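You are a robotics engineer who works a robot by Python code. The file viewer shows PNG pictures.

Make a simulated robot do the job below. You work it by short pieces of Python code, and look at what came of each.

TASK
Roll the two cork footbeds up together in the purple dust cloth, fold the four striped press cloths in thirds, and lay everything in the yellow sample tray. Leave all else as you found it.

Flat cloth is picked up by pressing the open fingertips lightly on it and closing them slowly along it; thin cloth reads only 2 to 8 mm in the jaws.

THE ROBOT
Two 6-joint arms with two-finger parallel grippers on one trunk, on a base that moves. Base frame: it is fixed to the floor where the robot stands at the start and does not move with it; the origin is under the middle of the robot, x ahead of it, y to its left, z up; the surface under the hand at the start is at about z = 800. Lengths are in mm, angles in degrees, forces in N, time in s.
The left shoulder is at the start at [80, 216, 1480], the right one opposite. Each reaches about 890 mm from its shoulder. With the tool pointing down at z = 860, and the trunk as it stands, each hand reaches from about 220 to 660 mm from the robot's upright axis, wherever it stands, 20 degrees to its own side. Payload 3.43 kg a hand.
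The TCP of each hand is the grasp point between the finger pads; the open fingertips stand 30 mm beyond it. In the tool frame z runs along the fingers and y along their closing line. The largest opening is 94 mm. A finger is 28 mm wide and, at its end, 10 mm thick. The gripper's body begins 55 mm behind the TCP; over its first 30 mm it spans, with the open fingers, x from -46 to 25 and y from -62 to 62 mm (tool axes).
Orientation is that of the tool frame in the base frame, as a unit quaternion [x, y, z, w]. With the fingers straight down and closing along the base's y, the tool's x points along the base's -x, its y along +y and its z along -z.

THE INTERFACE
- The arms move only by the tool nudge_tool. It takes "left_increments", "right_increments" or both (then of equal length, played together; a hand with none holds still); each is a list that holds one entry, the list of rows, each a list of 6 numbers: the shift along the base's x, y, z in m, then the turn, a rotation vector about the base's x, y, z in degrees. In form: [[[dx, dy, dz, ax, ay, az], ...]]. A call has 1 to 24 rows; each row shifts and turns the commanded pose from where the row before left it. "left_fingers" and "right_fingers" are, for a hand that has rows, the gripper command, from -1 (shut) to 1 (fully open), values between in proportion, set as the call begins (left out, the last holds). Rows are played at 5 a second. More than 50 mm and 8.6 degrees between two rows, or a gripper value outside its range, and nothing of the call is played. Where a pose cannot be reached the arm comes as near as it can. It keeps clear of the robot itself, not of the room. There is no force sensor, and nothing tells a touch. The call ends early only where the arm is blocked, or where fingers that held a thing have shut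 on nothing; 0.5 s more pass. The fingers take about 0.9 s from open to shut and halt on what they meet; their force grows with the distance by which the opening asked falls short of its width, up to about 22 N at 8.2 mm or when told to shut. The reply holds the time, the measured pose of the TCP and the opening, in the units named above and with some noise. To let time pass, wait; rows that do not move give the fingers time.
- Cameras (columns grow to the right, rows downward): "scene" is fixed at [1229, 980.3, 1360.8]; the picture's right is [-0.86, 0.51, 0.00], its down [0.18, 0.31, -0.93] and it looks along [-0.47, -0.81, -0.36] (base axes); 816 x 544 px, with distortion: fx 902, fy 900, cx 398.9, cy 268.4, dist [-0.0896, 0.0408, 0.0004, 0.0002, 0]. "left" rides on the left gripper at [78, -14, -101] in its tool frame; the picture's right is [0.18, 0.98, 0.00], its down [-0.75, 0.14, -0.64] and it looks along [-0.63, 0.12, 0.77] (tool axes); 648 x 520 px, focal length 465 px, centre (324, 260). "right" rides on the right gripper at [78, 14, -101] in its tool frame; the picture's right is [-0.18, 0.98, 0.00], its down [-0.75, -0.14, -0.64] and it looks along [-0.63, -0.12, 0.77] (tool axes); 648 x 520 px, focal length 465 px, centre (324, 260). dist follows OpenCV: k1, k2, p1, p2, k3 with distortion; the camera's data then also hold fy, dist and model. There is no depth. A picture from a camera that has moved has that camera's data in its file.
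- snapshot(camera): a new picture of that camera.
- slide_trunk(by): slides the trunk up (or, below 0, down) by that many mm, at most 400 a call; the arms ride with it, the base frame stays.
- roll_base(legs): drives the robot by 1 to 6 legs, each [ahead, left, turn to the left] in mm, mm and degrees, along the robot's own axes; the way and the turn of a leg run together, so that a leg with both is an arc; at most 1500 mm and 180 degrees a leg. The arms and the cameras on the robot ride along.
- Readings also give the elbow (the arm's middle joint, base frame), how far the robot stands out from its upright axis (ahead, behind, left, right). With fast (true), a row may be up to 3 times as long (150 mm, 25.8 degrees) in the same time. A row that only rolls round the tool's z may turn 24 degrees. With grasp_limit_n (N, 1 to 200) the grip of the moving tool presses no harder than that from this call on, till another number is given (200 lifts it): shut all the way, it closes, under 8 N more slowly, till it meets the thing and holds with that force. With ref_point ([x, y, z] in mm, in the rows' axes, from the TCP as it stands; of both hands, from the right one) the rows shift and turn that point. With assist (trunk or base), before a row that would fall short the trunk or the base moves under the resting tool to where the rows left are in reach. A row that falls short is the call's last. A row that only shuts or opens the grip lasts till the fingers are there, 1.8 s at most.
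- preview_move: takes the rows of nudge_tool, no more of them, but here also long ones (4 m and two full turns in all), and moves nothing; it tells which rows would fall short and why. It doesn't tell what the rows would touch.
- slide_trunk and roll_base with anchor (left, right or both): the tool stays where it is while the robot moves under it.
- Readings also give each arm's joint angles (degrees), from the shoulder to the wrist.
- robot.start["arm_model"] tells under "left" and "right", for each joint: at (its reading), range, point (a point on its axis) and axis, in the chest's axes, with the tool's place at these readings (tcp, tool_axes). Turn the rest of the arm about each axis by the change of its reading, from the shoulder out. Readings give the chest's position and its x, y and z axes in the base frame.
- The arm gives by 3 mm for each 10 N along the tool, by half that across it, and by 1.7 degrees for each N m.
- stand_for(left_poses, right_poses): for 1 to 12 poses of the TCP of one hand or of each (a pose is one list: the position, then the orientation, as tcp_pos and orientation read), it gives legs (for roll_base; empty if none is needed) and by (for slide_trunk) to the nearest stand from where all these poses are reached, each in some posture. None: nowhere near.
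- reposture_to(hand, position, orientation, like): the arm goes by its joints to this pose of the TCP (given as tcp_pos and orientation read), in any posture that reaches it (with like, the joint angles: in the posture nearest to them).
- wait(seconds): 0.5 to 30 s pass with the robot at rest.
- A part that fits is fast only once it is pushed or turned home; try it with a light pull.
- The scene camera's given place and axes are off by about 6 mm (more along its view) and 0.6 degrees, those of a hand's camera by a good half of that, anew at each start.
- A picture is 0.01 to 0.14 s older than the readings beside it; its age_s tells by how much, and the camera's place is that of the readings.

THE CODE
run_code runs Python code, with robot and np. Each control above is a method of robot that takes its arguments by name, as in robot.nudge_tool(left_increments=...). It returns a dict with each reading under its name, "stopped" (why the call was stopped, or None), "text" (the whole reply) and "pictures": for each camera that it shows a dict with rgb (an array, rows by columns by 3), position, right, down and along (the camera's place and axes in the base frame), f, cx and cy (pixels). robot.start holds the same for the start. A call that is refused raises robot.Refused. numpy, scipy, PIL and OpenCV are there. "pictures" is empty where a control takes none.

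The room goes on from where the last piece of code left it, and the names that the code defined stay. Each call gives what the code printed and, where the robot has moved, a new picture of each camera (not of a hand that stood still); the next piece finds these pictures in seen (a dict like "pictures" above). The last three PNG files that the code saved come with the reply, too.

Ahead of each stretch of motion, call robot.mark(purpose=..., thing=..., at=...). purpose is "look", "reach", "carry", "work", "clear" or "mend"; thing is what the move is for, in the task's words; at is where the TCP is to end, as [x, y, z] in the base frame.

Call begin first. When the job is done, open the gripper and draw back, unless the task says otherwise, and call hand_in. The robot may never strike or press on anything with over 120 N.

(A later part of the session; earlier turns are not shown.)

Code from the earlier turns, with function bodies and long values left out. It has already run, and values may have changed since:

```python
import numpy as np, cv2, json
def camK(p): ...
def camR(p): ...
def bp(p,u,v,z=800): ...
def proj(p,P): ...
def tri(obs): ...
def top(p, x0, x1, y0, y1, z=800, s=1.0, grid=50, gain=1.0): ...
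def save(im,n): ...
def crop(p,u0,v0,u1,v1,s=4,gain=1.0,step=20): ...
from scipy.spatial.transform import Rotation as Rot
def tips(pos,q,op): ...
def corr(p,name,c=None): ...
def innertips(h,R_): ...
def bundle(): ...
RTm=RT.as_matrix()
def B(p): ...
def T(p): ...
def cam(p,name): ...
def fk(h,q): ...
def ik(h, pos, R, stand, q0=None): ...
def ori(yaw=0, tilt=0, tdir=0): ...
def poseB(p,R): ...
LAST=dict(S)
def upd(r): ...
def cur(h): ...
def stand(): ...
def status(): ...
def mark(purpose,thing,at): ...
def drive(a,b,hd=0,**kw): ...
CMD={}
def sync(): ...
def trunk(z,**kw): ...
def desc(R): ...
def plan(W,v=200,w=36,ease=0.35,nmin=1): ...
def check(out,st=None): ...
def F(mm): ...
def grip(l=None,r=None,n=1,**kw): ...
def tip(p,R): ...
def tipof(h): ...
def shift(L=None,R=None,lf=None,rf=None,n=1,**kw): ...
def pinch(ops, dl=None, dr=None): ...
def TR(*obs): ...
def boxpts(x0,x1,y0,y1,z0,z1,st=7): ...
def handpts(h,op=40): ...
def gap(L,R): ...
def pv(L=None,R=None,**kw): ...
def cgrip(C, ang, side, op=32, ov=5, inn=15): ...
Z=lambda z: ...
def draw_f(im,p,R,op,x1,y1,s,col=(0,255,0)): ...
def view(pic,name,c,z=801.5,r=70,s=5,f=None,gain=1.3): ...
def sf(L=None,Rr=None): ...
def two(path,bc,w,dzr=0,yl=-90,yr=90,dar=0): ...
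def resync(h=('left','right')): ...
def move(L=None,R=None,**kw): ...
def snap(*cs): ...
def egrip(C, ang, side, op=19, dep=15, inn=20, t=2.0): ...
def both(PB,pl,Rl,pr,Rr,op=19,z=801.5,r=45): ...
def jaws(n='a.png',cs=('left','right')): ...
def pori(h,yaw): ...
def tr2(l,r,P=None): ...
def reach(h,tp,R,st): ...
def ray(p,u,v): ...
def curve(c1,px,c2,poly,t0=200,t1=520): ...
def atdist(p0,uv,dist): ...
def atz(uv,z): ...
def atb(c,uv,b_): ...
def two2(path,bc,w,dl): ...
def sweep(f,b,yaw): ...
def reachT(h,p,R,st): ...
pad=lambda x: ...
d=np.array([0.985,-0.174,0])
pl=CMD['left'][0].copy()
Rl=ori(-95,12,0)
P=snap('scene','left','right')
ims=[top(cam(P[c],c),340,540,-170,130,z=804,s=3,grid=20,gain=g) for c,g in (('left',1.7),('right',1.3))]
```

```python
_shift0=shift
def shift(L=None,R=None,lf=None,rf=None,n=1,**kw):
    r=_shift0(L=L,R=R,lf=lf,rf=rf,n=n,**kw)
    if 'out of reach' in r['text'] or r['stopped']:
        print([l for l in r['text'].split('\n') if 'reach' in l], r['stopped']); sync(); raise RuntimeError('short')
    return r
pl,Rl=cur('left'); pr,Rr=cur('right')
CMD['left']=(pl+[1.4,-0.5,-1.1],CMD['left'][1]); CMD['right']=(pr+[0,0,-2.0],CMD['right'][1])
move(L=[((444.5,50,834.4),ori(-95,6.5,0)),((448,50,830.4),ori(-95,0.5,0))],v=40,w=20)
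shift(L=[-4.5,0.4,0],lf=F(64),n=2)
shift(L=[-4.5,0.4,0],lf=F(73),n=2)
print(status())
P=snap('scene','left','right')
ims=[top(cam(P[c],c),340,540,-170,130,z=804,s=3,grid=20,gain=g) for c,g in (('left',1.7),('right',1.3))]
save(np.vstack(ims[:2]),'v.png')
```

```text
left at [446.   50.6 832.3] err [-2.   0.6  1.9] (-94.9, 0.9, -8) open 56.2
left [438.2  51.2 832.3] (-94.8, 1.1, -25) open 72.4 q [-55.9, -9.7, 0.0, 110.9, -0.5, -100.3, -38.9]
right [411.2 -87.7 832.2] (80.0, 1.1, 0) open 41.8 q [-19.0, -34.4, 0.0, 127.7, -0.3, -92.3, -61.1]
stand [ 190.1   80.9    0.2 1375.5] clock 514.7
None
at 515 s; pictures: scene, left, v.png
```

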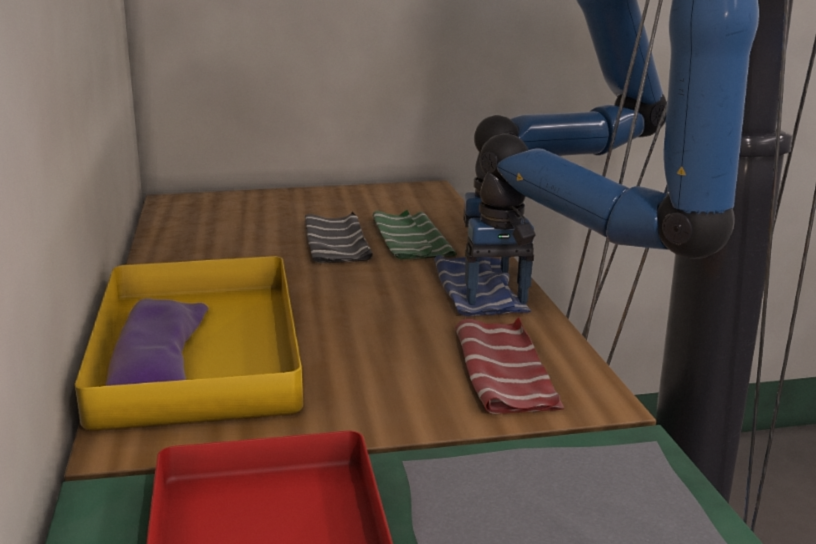

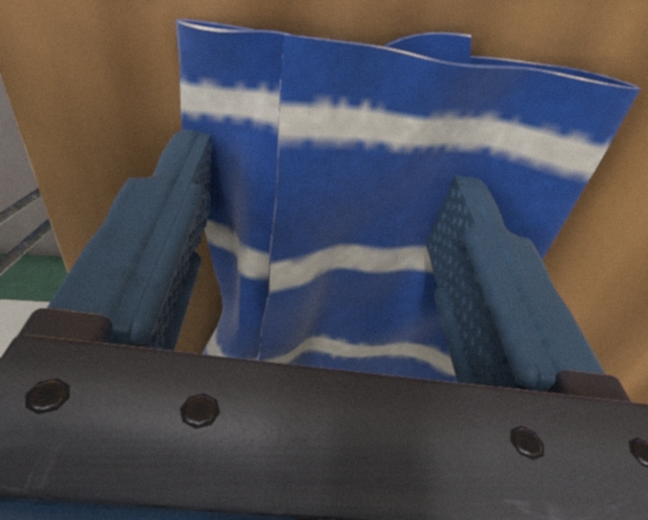

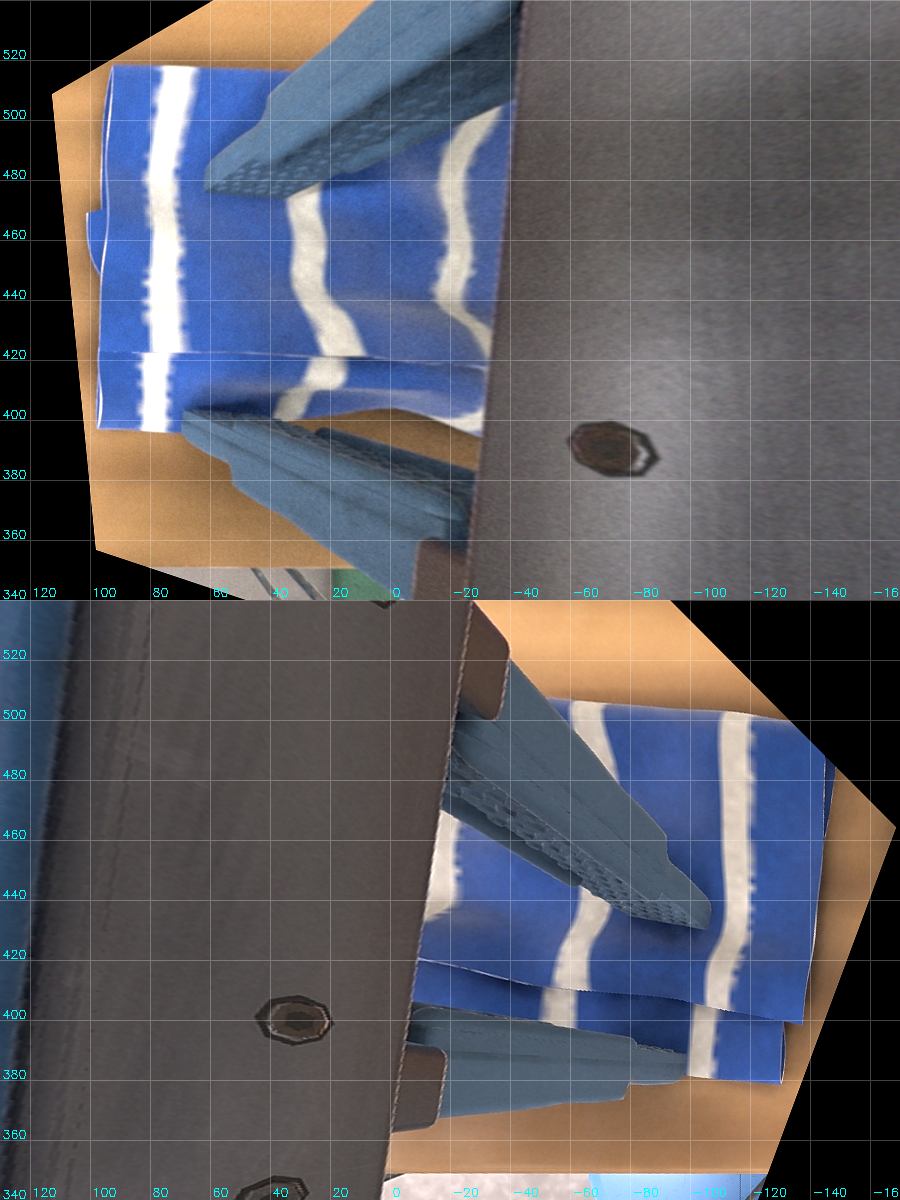

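```python
mark('mend','blue press cloth',(448.5,62,830))
Rl=ori(-92,0.1,0); Rr=ori(82,0.2,0)
pl,pr=CMD['left'][0].copy(),CMD['right'][0].copy()
move(L=[(pl+[0,0,14],None)],R=[(pr+[0,0,14],None)],v=70)
move(L=[((444,57,852),Rl),((449,62,849),Rl)],R=[((421,-93,852),Rr),((431,-99,849),Rr)],lf=F(38.5),rf=F(39.5),v=50,nmin=4)
P=snap('left','right')
a=view(P,'left',(450,55),z=804.5,r=64,s=5,f=(cur('left')[0],cur('left')[1],LAST['left_opening']))
b=view(P,'right',(435,-95),z=804.5,r=64,s=5,f=(cur('right')[0],cur('right')[1],LAST['right_opening']))
save(np.hstack([a,b]),'v.png')
```

```text
left at [436.8  52.6 841.3] err [-2.2  1.8 -3.1] (-94.9, 0.6, -38) open 73.1
right at [410.1 -88.6 844.3] err [-1.1 -0.9  0.1] (80.0, 1.1, 0) open 42.1
left at [447.   63.6 846.1] err [-2.   1.6 -2.9] (-91.5, 0.3, -99) open 38.2
right at [430.1 -99.9 849.2] err [-0.9 -0.9  0.2] (81.9, 0.3, -66) open 39.2
at 517 s; pictures: scene, right, left, v.png
```

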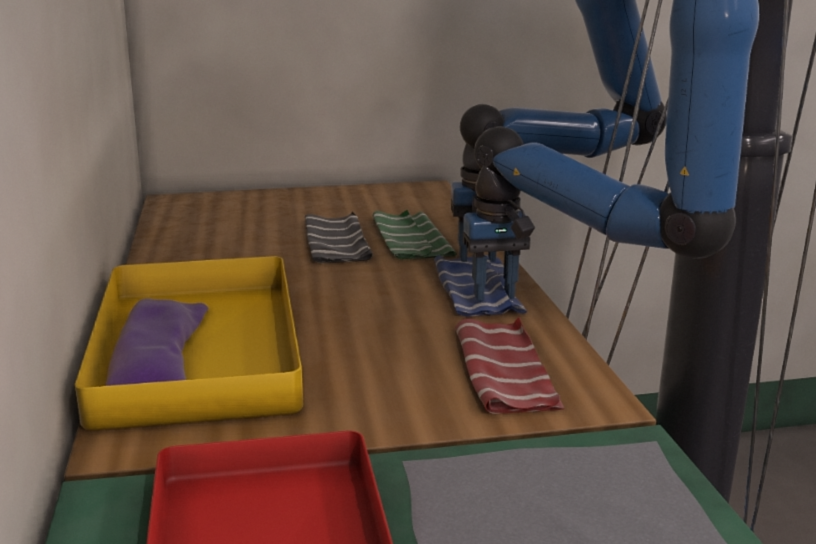

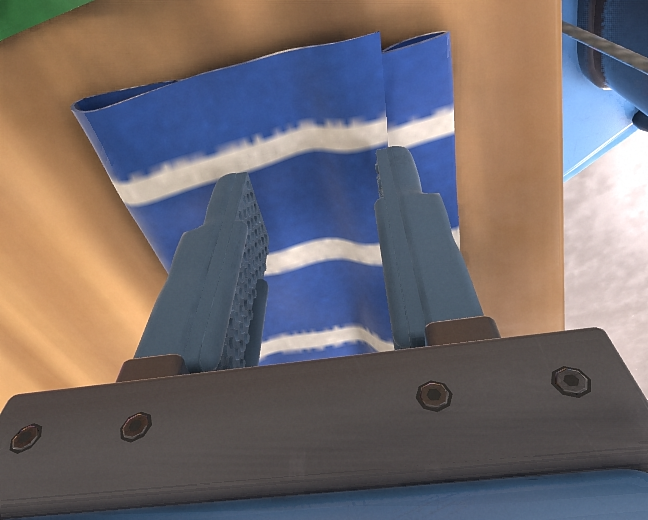

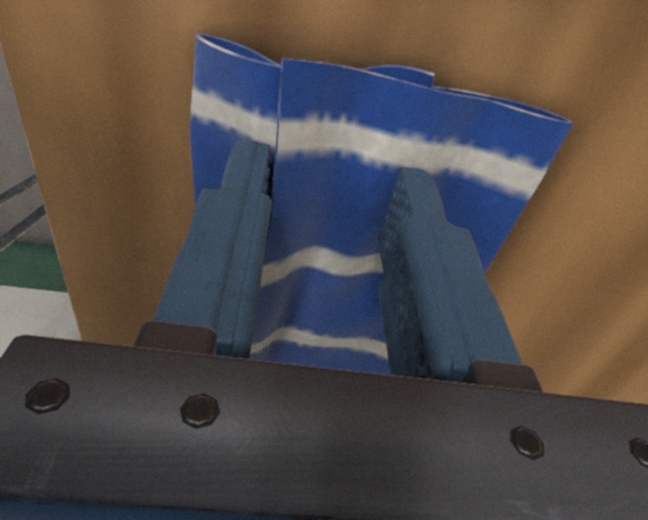

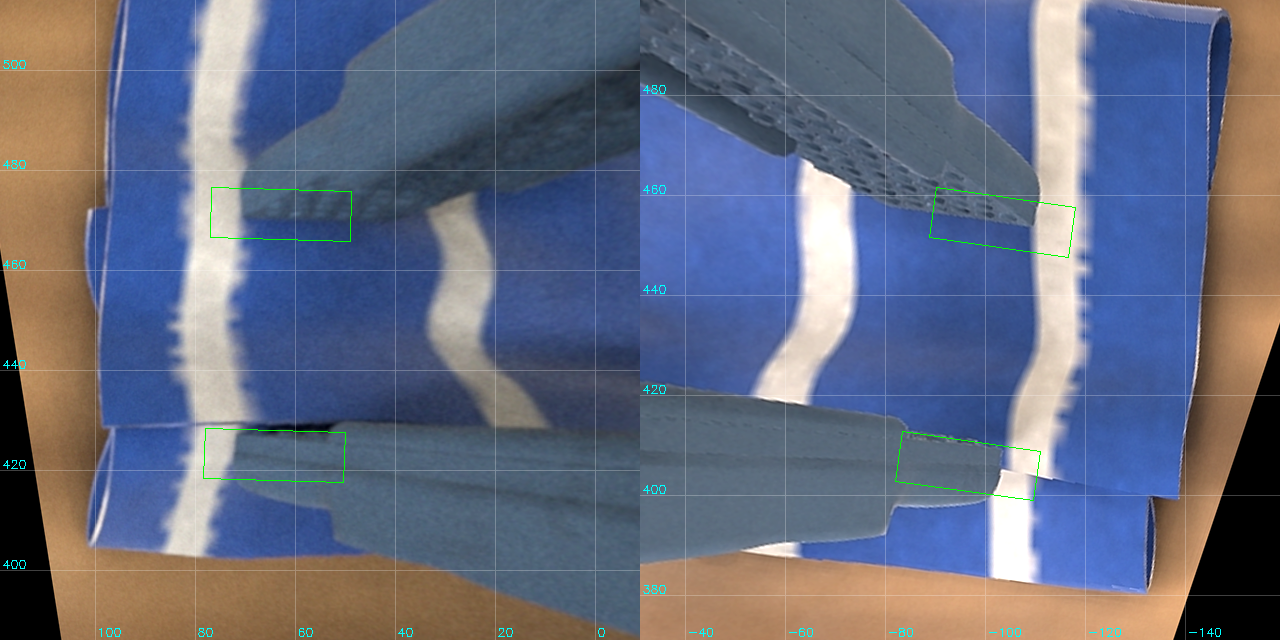

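```python
sync()
Rr=ori(82,0.3,0)
move(L=[((447,63.6,856),None),((454.5,63,855),ori(-91.5,1.2,180))],R=[((431.7,-99.5,841),Rr),((431.7,-99.5,829.6),Rr)],v=40)
d=np.array([0.990,-0.139,0])
pinch([39.5,30,21,12],None,d)
P=snap('right'); i0=crop(P['right'],130,0,530,330,s=2,gain=1.2)
shift(R=d*2.5,rf=-1,n=4)
print(status())
P=snap('right','left')
save(np.hstack([i0,crop(P['right'],130,0,530,330,s=2,gain=1.2)]),'a.png')
save(view(P,'left',(450,55),z=804.5,r=64,s=5,f=(cur('left')[0],cur('left')[1],LAST['left_opening'])),'v.png')
```

```text
left at [454.   62.3 855.2] err [-0.5 -0.7  0.2] (-91.5, 1.1, 168) open 38.2
right at [431.7 -98.7 833. ] err [-0.   0.8  3.4] (81.9, 0.4, 32) open 39.2
open 38.2 29.5; open 38.2 20.2; open 38.2 10.8; 
left [454.1  62.5 855.2] (-91.5, 1.1, 168) open 38.2 q [-51.2, -8.3, 0.0, 113.6, 0.7, -106.2, -40.1]
right [ 446.8 -100.2  832.8] (82.1, 0.3, -13) open 2.5 q [-11.2, -28.3, 0.0, 124.7, 0.0, -96.3, -70.9]
stand [ 189.5   81.     0.2 1375.5] clock 526.9
None
at 527 s; pictures: scene, right, left, a.png, v.png
```

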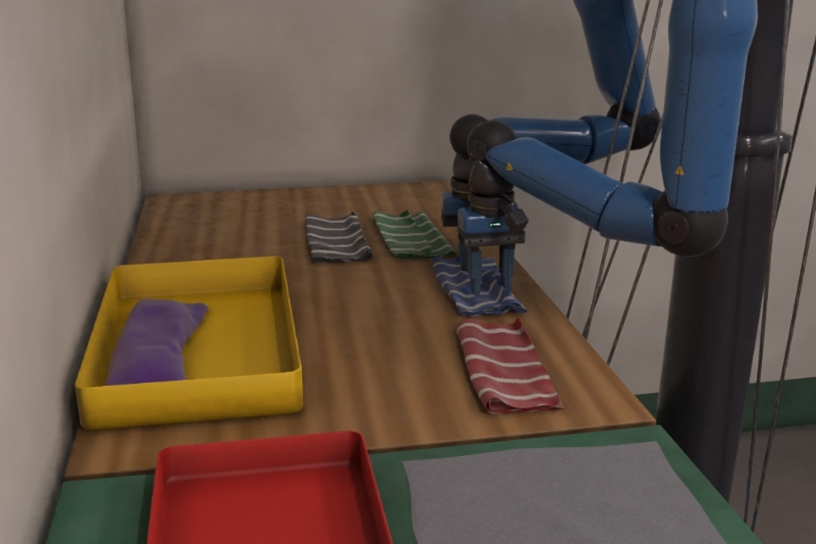

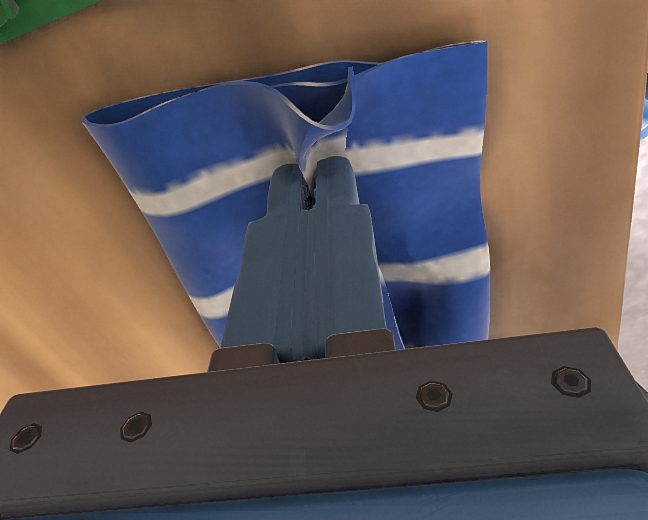

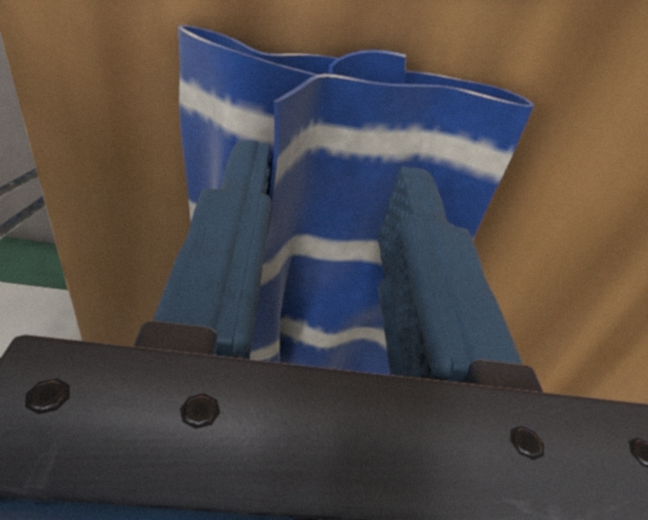

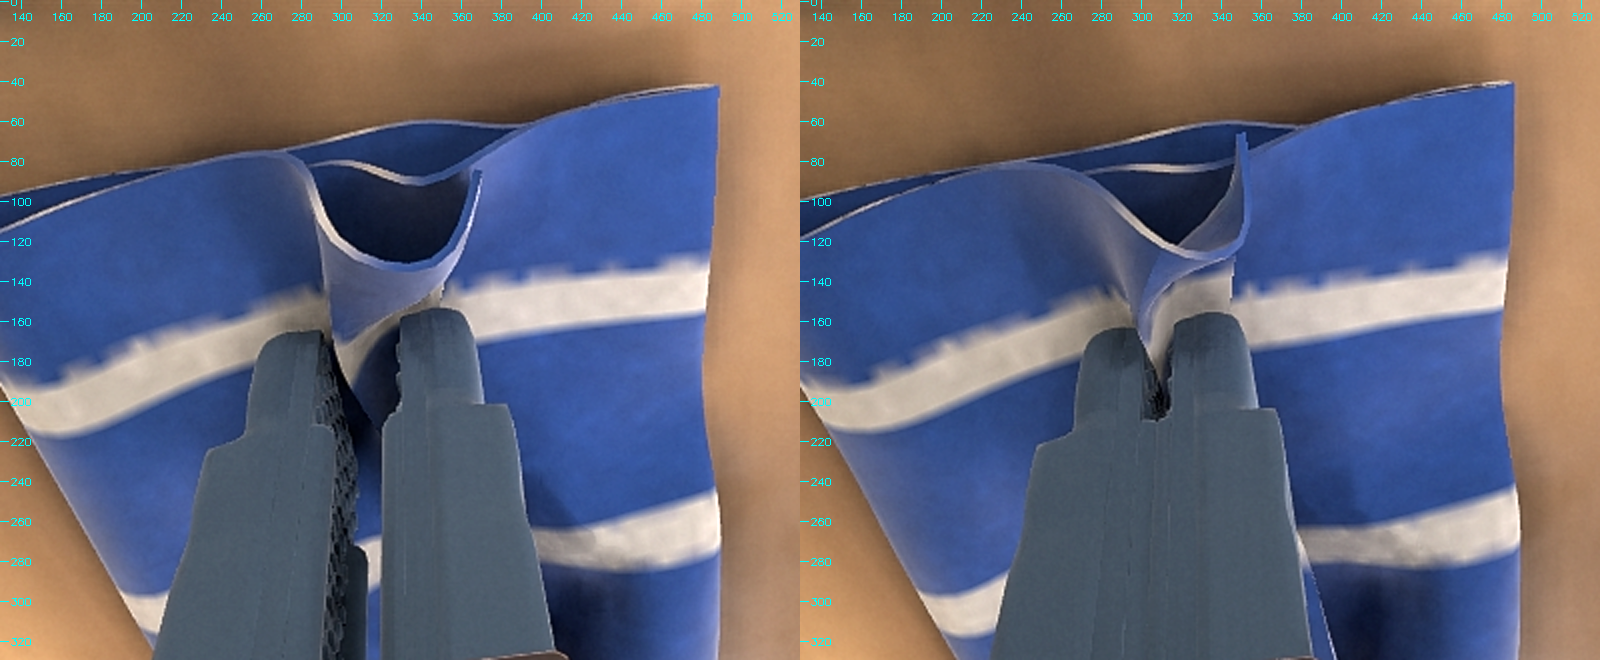

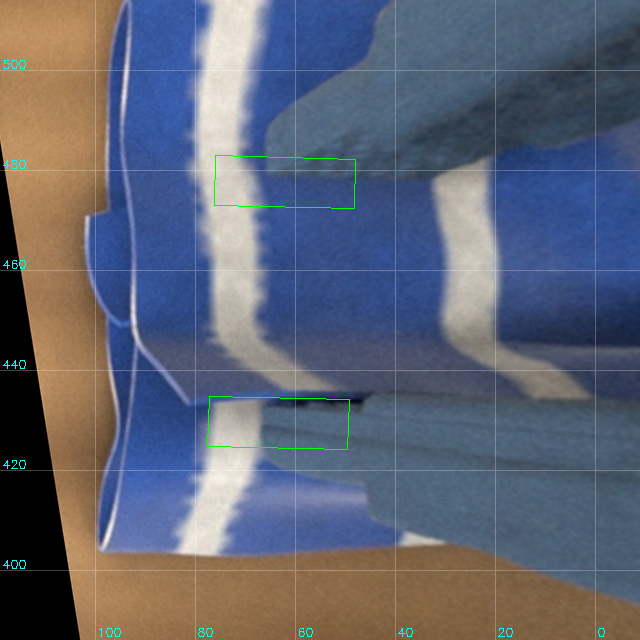

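```python
P=snap('scene','left','right')
save(crop(P['scene'],440,255,530,325,s=12,gain=2.0),'a.png')
save(crop(P['left'],170,10,450,200,s=4,gain=2.0),'v.png')
```

```text
at 527 s; pictures: a.png, v.png
```

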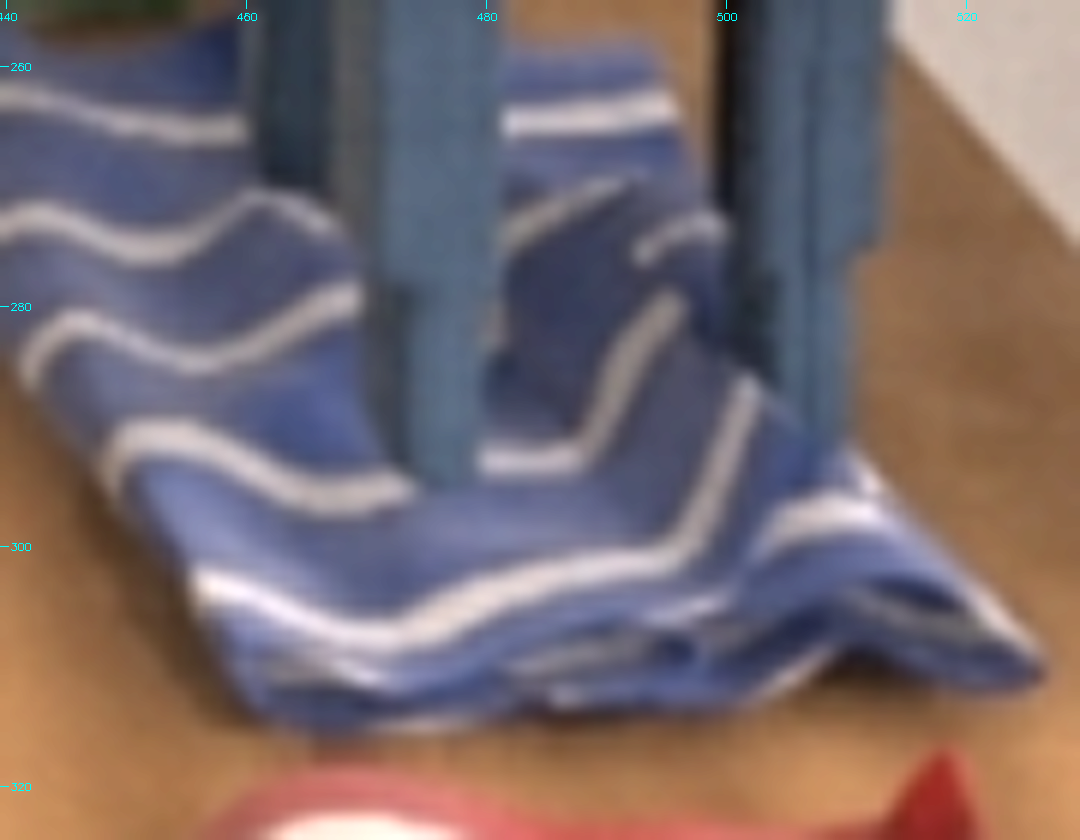

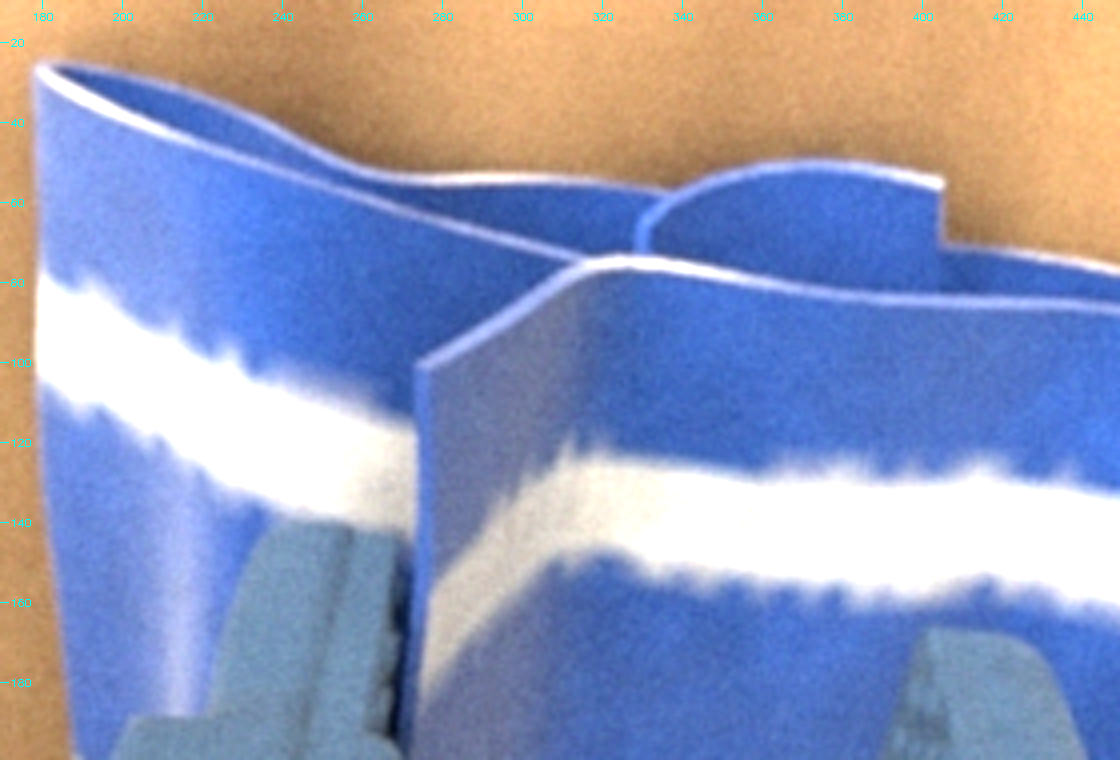

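```python
def prow(h,p,R):
    p0,R0_=CMD[h]
    return list(B(np.array(p,float)-p0)/1000)+list(RTm@np.degrees(Rot.from_matrix(R@R0_.T).as_rotvec()))
def ptest(l,r):
    t=robot.preview_move(left_increments=[[prow('left',*l),[0]*6]],right_increments=[[[0]*6,prow('right',*r)]])['text']
    return int(gap((np.array(l[0],float),l[1]),(np.array(r[0],float),r[1]))),t[:260]
for l in (tip((580,55,835),ori(-90,0,0)),tip((580,55,835),ori(-90,25,180)),tip((575,65,840),ori(-90,30,215))):
    for r in (((440,55,832),ori(90)),((458,55,832),ori(90)),((458,35,832),ori(90))):
        print(np.round(l[0]),r[0],ptest(l,r))
```

```text
[580.  55. 865.] (440, 55, 832) (16, 'every row is in reach')
[580.  55. 865.] (458, 55, 832) (3, 'right hand would fall short: row 2 (row 2: the arm would meet the other arm; short by 5.0 mm and 0.0 degrees; no clear posture reaches the last pose from here; it does with the base 71.0 mm ahead and 71.0 to the left; it does with the tool turned by [28.0, -10')
[580.  55. 865.] (458, 35, 832) (3, 'every row is in reach')
[593.  55. 862.] (440, 55, 832) (56, 'left hand would fall short: row 1, 2 (row 1: joint 5 at its end (1 is at the shoulder); short by 53.0 mm and 9.0 degrees; the last pose is in reach with the trunk moved by 50.0 mm; with assist the robot looks for a place from which the rows are in reach)')
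[593.  55. 862.] (458, 55, 832) (40, 'left hand would fall short: row 1, 2 (row 1: joint 5 at its end (1 is at the shoulder); short by 53.0 mm and 9.0 degrees; the last pose is in reach with the trunk moved by 50.0 mm; with assist the robot looks for a place from which the rows are in reach)')
[593.  55. 862.] (458, 35, 832) (40, 'left hand would fall short: row 1, 2 (row 1: joint 5 at its end (1 is at the shoulder); short by 53.0 mm and 9.0 degrees; the last pose is in reach with the trunk moved by 50.0 mm; with assist the robot looks for a place from which the rows are in reach)')
[587.  74. 866.] (440, 55, 832) (49, 'every row is in reach')
[587.  74. 866.] (458, 55, 832) (33, 'every row is in reach')
[587.  74. 866.] (458, 35, 832) (33, 'every row is in reach')
at 527 s; pictures: scene
```

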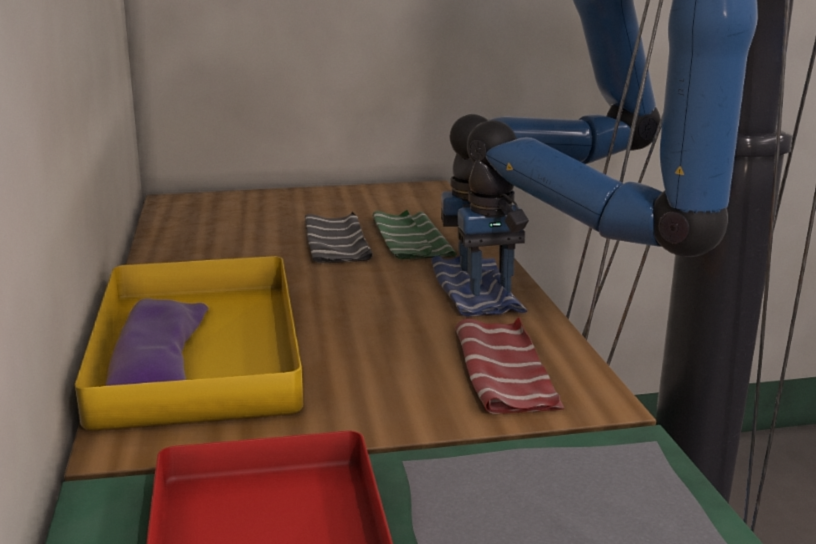

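```python
mark('mend','blue press cloth',(590,55,843))
RL=ori(-91.5,0,0)
move(L=[((453,63,843.5),RL)],v=40)
shift(L=[-10,0,0],lf=-1,n=5)
print(LAST['left_opening'])
Lp=[tip(np.array([a,b,z*1.]),ori(-92,0,0)) for a,b,z in [(455,61,832),(478,59,852)]]
Rp=[tip(np.array([a,b,z*1.]),ori(83,0,0)) for a,b,z in [(452,-99,820),(466,-99,836)]]
move(L=Lp,R=Rp,v=60)
P=snap('scene','left','right')
save(crop(P['scene'],410,220,560,340,s=7,gain=1.6),'a.png')
```

```text
left at [452.7  63.2 843.1] err [-0.3  0.2 -0.4] (-91.5, 0.0, 0) open 38.2
2.2
left at [478.8  58.7 881.8] err [ 0.8 -0.3 -0.2] (-92.1, 0.0, 0) open 2.2
right at [466.2 -98.4 865.8] err [ 0.2  0.6 -0.2] (82.9, 0.1, -39) open 2.5
at 532 s; pictures: scene, right, left, a.png
```

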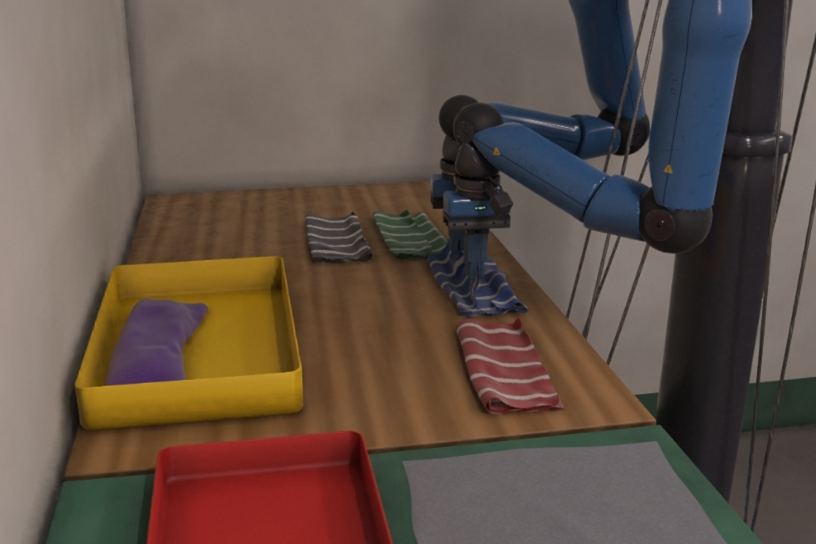

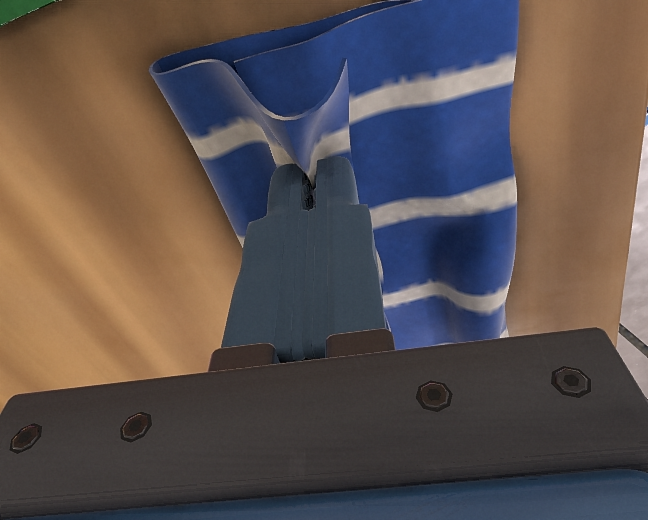

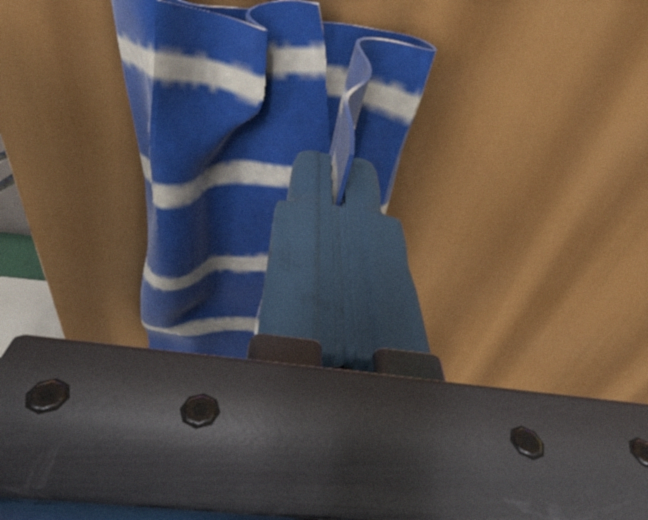

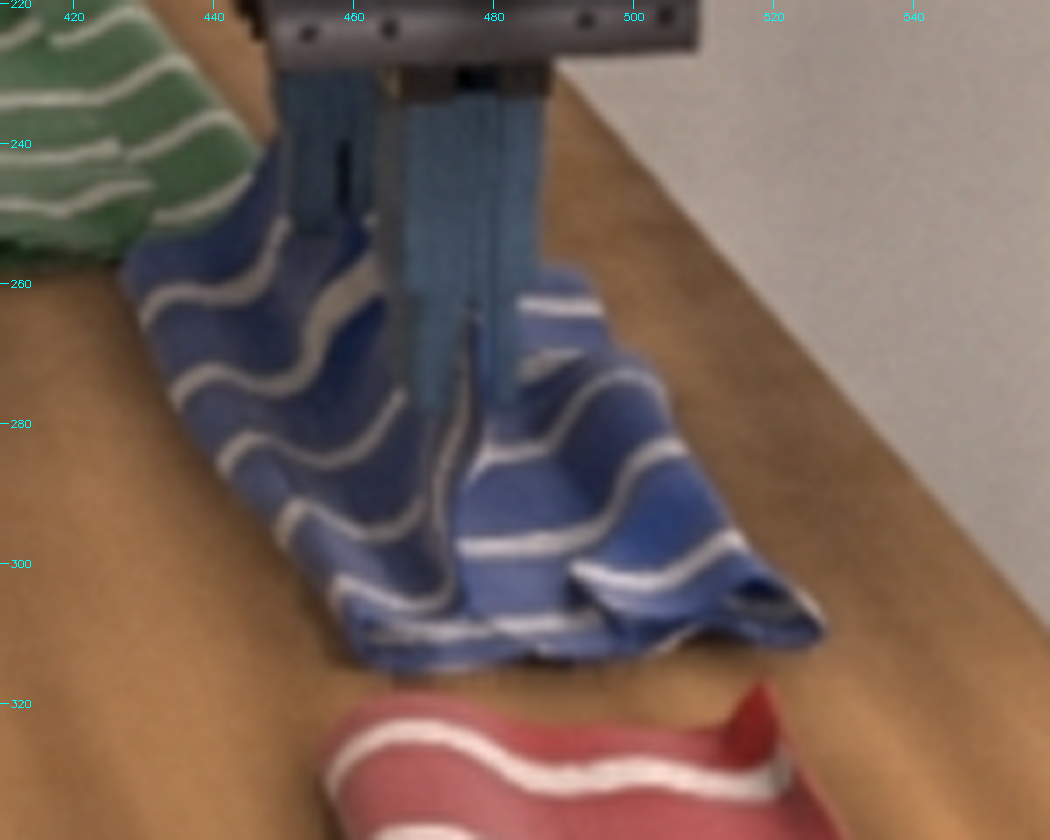

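```python
ims=[top(cam(P[c],c),360,560,-170,130,z=804,s=3,grid=20,gain=g) for c,g in (('left',1.7),('right',1.3))]
save(np.vstack(ims[:2]),'v.png')
save(top(cam(P['scene'],'scene'),360,560,-170,130,z=804,s=3,grid=20,gain=1.8),'a.png')
```

```text
at 532 s; pictures: v.png, a.png
```

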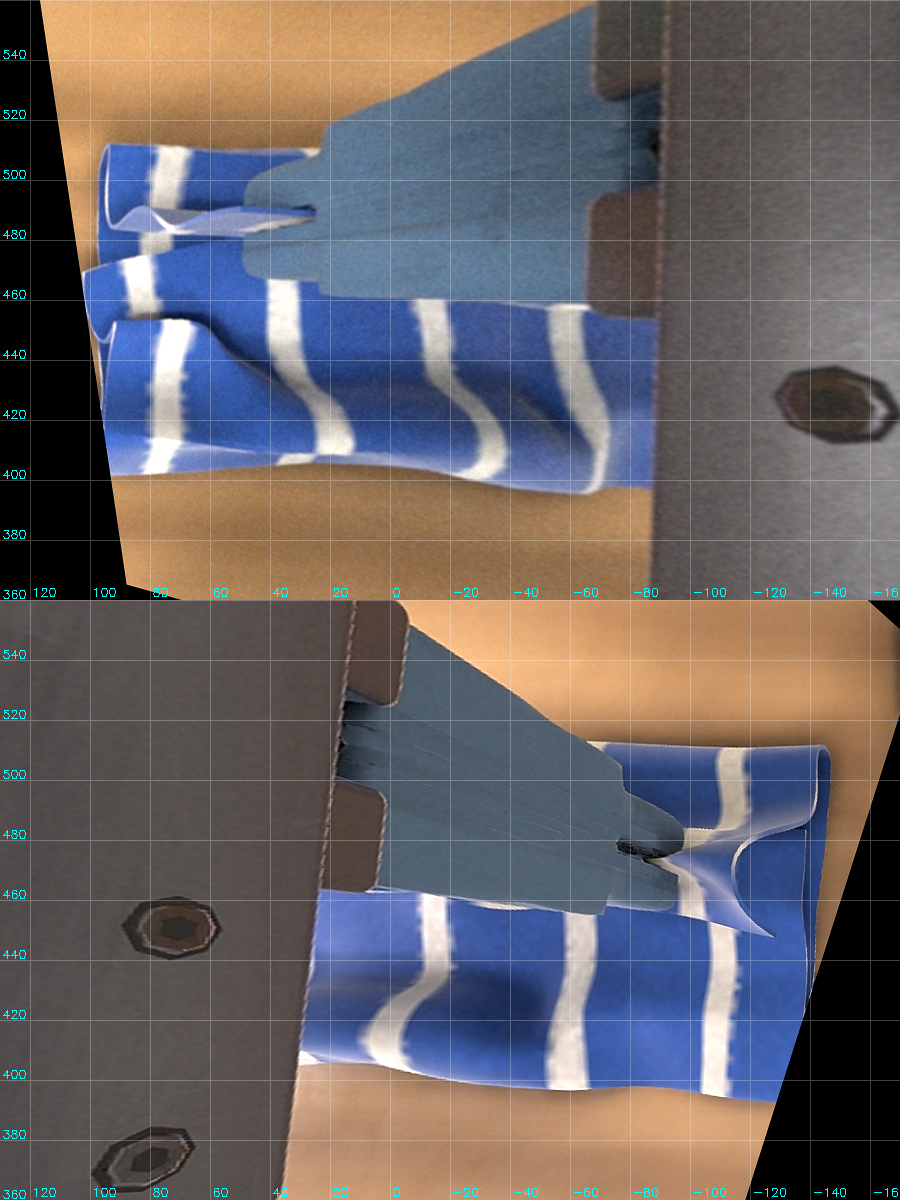

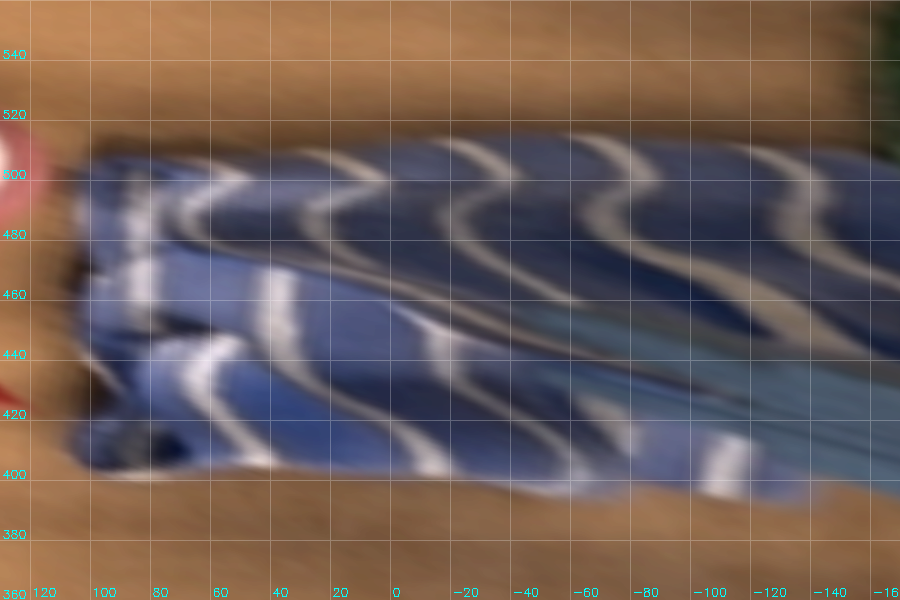

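```python
mark('mend','blue press cloth',(422,62,851))
Lp=[tip(np.array([a,b,z*1.]),ori(-92,0,0)) for a,b,z in [(452,60,846),(432,61,831),(423,62,821),(423,62,819)]]
Rp=[tip(np.array([a,b,z*1.]),ori(86,0.2,0)) for a,b,z in [(451,-99,827),(441,-100,814),(439,-100,808),(439,-100,801.6)]]
move(L=Lp,R=Rp,v=[60,60,40,30])
P=snap('scene','left','right'); i0=crop(P['scene'],410,220,560,340,s=5,gain=1.6)
dr=np.array([0.997,-0.07,0])
shift(L=[-6,0,0],R=-dr*6,lf=F(16),rf=F(16),n=2)
shift(L=[-6,0,0],R=-dr*6,lf=F(28),rf=F(28),n=2)
shift(L=[0,0,4],R=-dr*6,lf=F(42),rf=F(41),n=2)
P=snap('scene','left','right')
save(np.hstack([i0,crop(P['scene'],410,220,560,340,s=5,gain=1.6)]),'a.png'); print(status())
```

```text
left at [422.8  62.3 848.7] err [-0.2  0.3 -0.3] (-92.1, 0.0, 0) open 2.2
right at [438.9 -98.9 833. ] err [0.  1.1 1.4] (86.1, 0.6, 42) open 2.5
left [411.3  61.9 852.6] (-92.1, 0.4, 72) open 42.1 q [-59.2, -12.5, 0.0, 117.1, -0.3, -104.9, -32.9]
right [422.5 -97.7 833. ] (86.0, 0.5, 26) open 40.0 q [-13.7, -32.7, 0.0, 127.1, 0.2, -93.9, -72.3]
stand [ 190.5   80.6    0.2 1375.5] clock 536.5
None
at 537 s; pictures: scene, right, left, a.png
```

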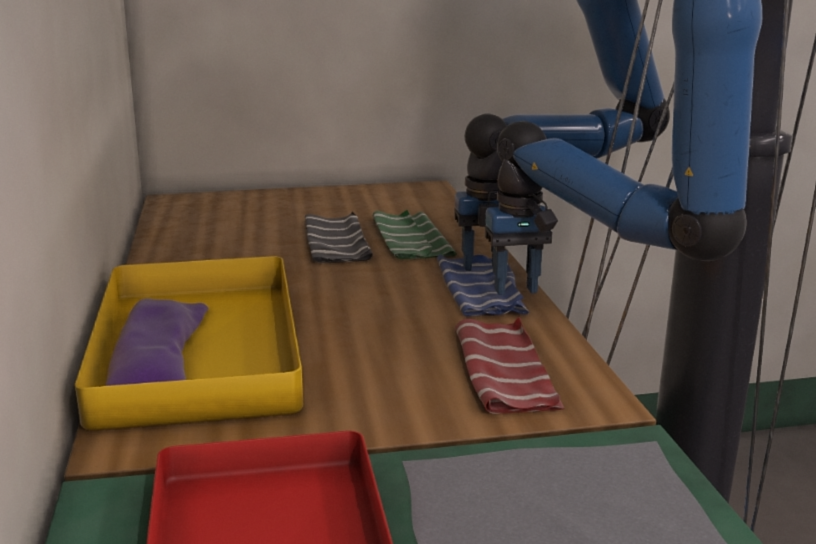

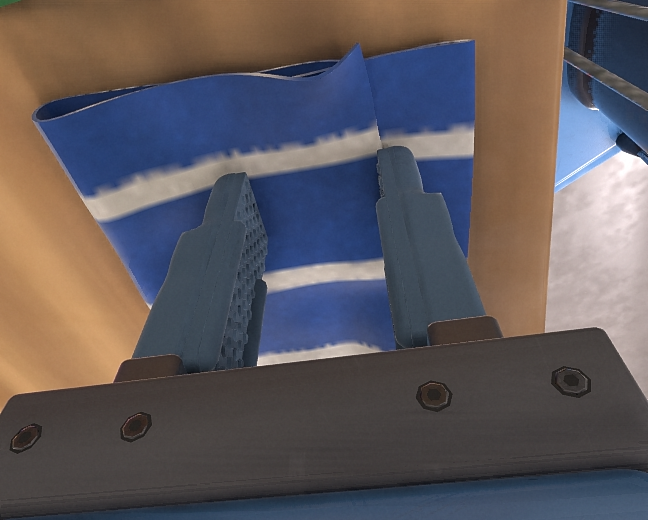

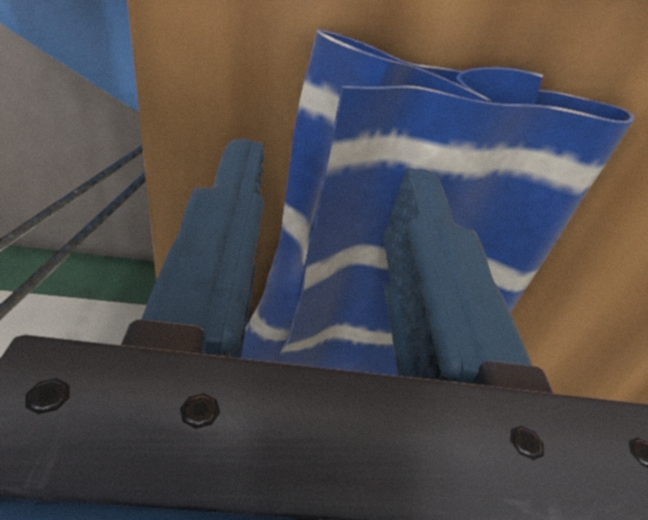

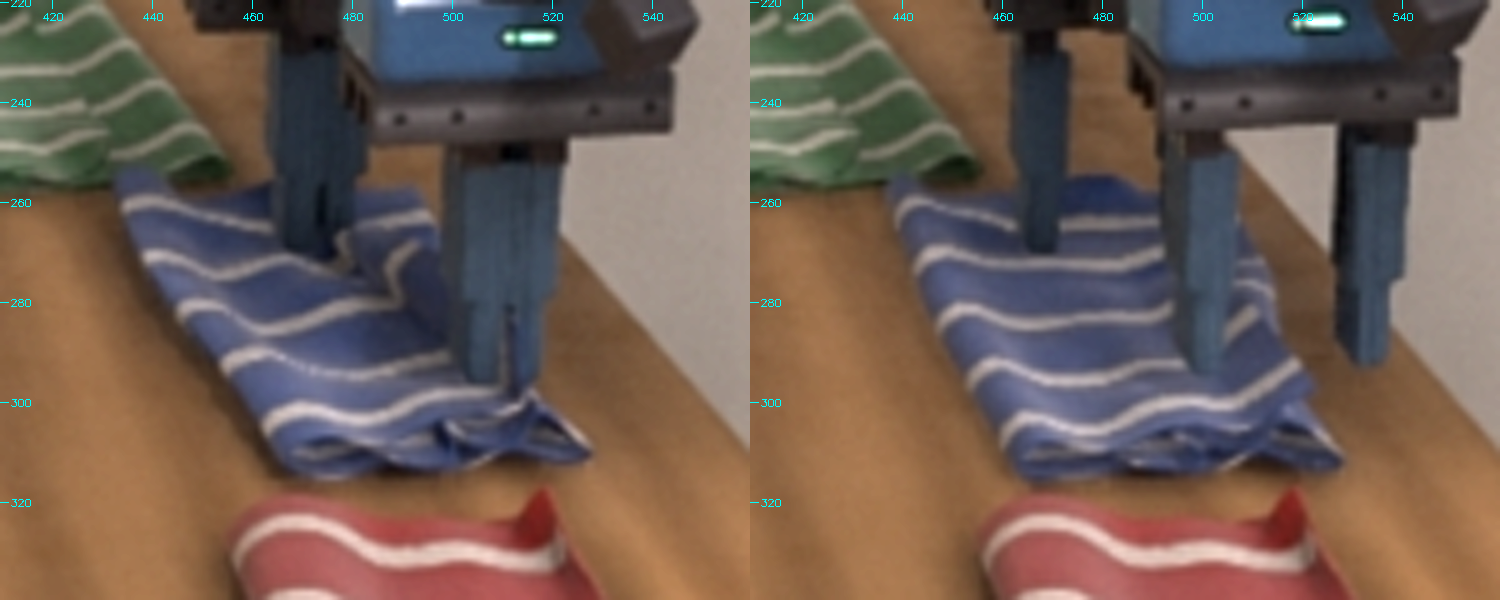

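```python
mark('mend','blue press cloth',(482,48,830))
RL=ori(-91,1.2,180); RR=ori(87,1.2,180)
move(L=[((416,61,862),None),((450,55,864),RL),((480,48,855),RL)],R=[((424,-98,850),None),((450,-96,860),RR),((478,-94,855),RR)],lf=F(41.5),rf=F(41.5),v=90)
P=snap('scene','left','right')
a=view(P,'left',(460,45),z=805,r=70,s=5,f=(cur('left')[0],cur('left')[1],LAST['left_opening']))
b=view(P,'right',(455,-90),z=805,r=70,s=5,f=(cur('right')[0],cur('right')[1],LAST['right_opening']))
save(np.hstack([a,b]),'v.png')
```

```text
left at [481.2  47.8 854.7] err [ 1.2 -0.2 -0.3] (-91.3, 1.1, 168) open 42.1
right at [478.8 -92.8 854.3] err [ 0.8  1.2 -0.7] (87.0, 1.1, 167) open 40.7
at 538 s; pictures: scene, right, left, v.png
```

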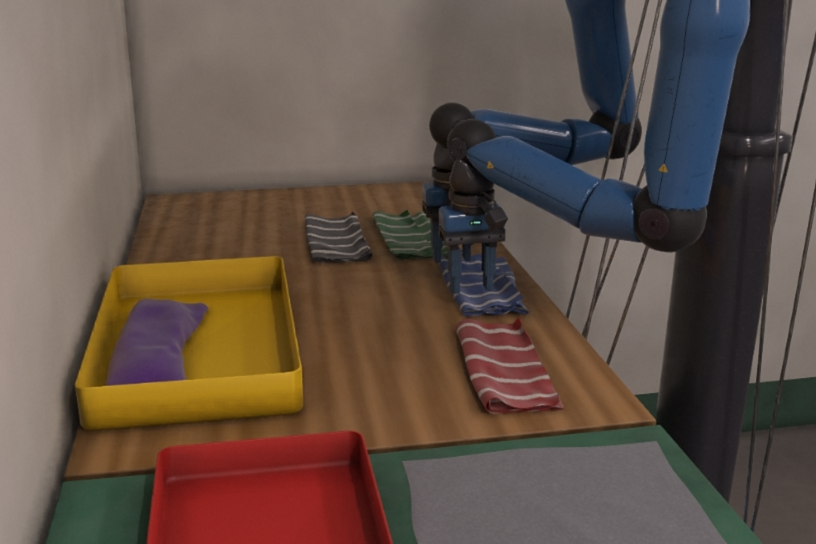

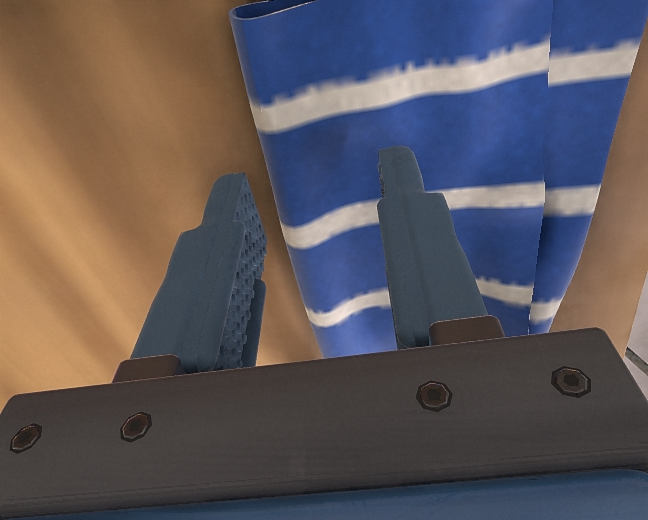

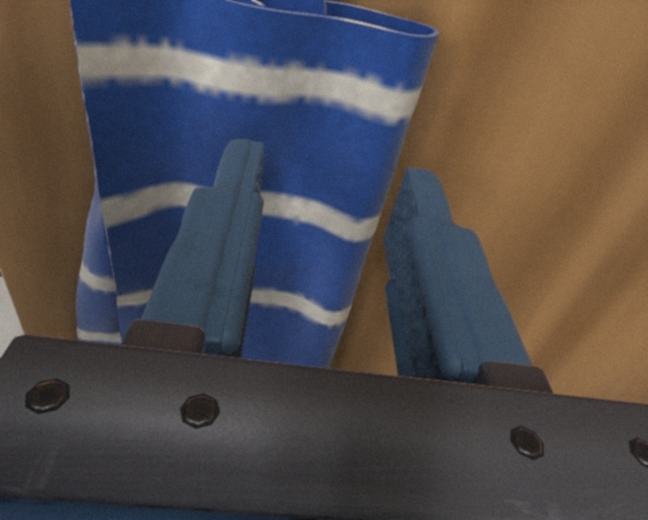

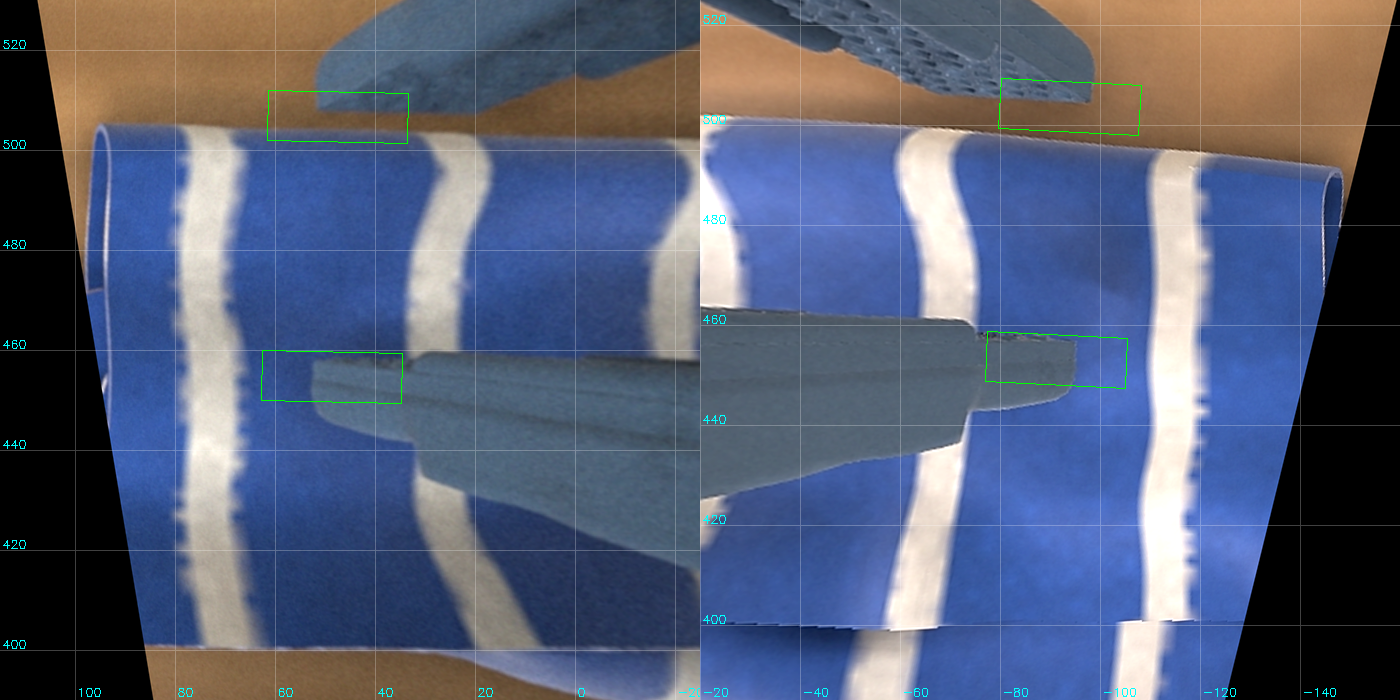

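```python
RL=ori(-91,1.2,180); RR=ori(86,1.2,180)
move(L=[((477.6,39,843),RL),((477.6,39,830),RL)],R=[((470.6,-98,843),RR),((470.6,-98,830),RR)],v=45)
P=snap('left','right'); i0=np.hstack([crop(P[c],130,0,530,330,s=2,gain=1.6 if c=='left' else 1.15) for c in ('left','right')])
dl=np.array([-1,0.017,0]); dr=np.array([-0.997,0.07,0])
pinch([41.5,32,22,13],dl,dr)
print(status())
P=snap('left','right')
save(np.vstack([i0,np.hstack([crop(P[c],130,0,530,330,s=2,gain=1.6 if c=='left' else 1.15) for c in ('left','right')])]),'a.png')
```

```text
left at [477.4  38.2 832.2] err [-0.2 -0.8  2.2] (-91.4, 1.2, 173) open 32.8
right at [470.7 -97.1 832.3] err [0.1 0.9 2.3] (86.2, 1.1, 167) open 40.7
open 31.3 30.6; open 21.6 20.9; STOPPED stopped in row 2 (left hand): the held thing left the tool; the commanded pose is now the measured one
[] stopped in row 2 (left hand): the held thing left the tool; the commanded pose is now the measured one
Traceback (most recent call last):
  File "code236", line 5, in <module>
    pinch([41.5,32,22,13],dl,dr)
    ~~~~~^^^^^^^^^^^^^^^^^^^^^^^
  File "code28", line 13, in pinch
    shift(L=None if dl is None else np.array(dl)*k,R=None if dr is None else np.array(dr)*k,lf=F(o1),rf=F(o1),n=2 if o1>0 else 3)
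    ~~~~~^^^^^^^^^^^^^^^^^^^^^^^^^^^^^^^^^^^^^^^^^^^^^^^^^^^^^^^^^^^^^^^^^^^^^^^^^^^^^^^^^^^^^^^^^^^^^^^^^^^^^^^^^^^^^^^^^^^^^^^^
  File "code224", line 5, in shift
    print([l for l in r['text'].split('\n') if 'reach' in l], r['stopped']); sync(); raise RuntimeError('short')
                                                                                     ^^^^^^^^^^^^^^^^^^^^^^^^^^^
RuntimeError: short
at 544 s; pictures: scene, right, left
```

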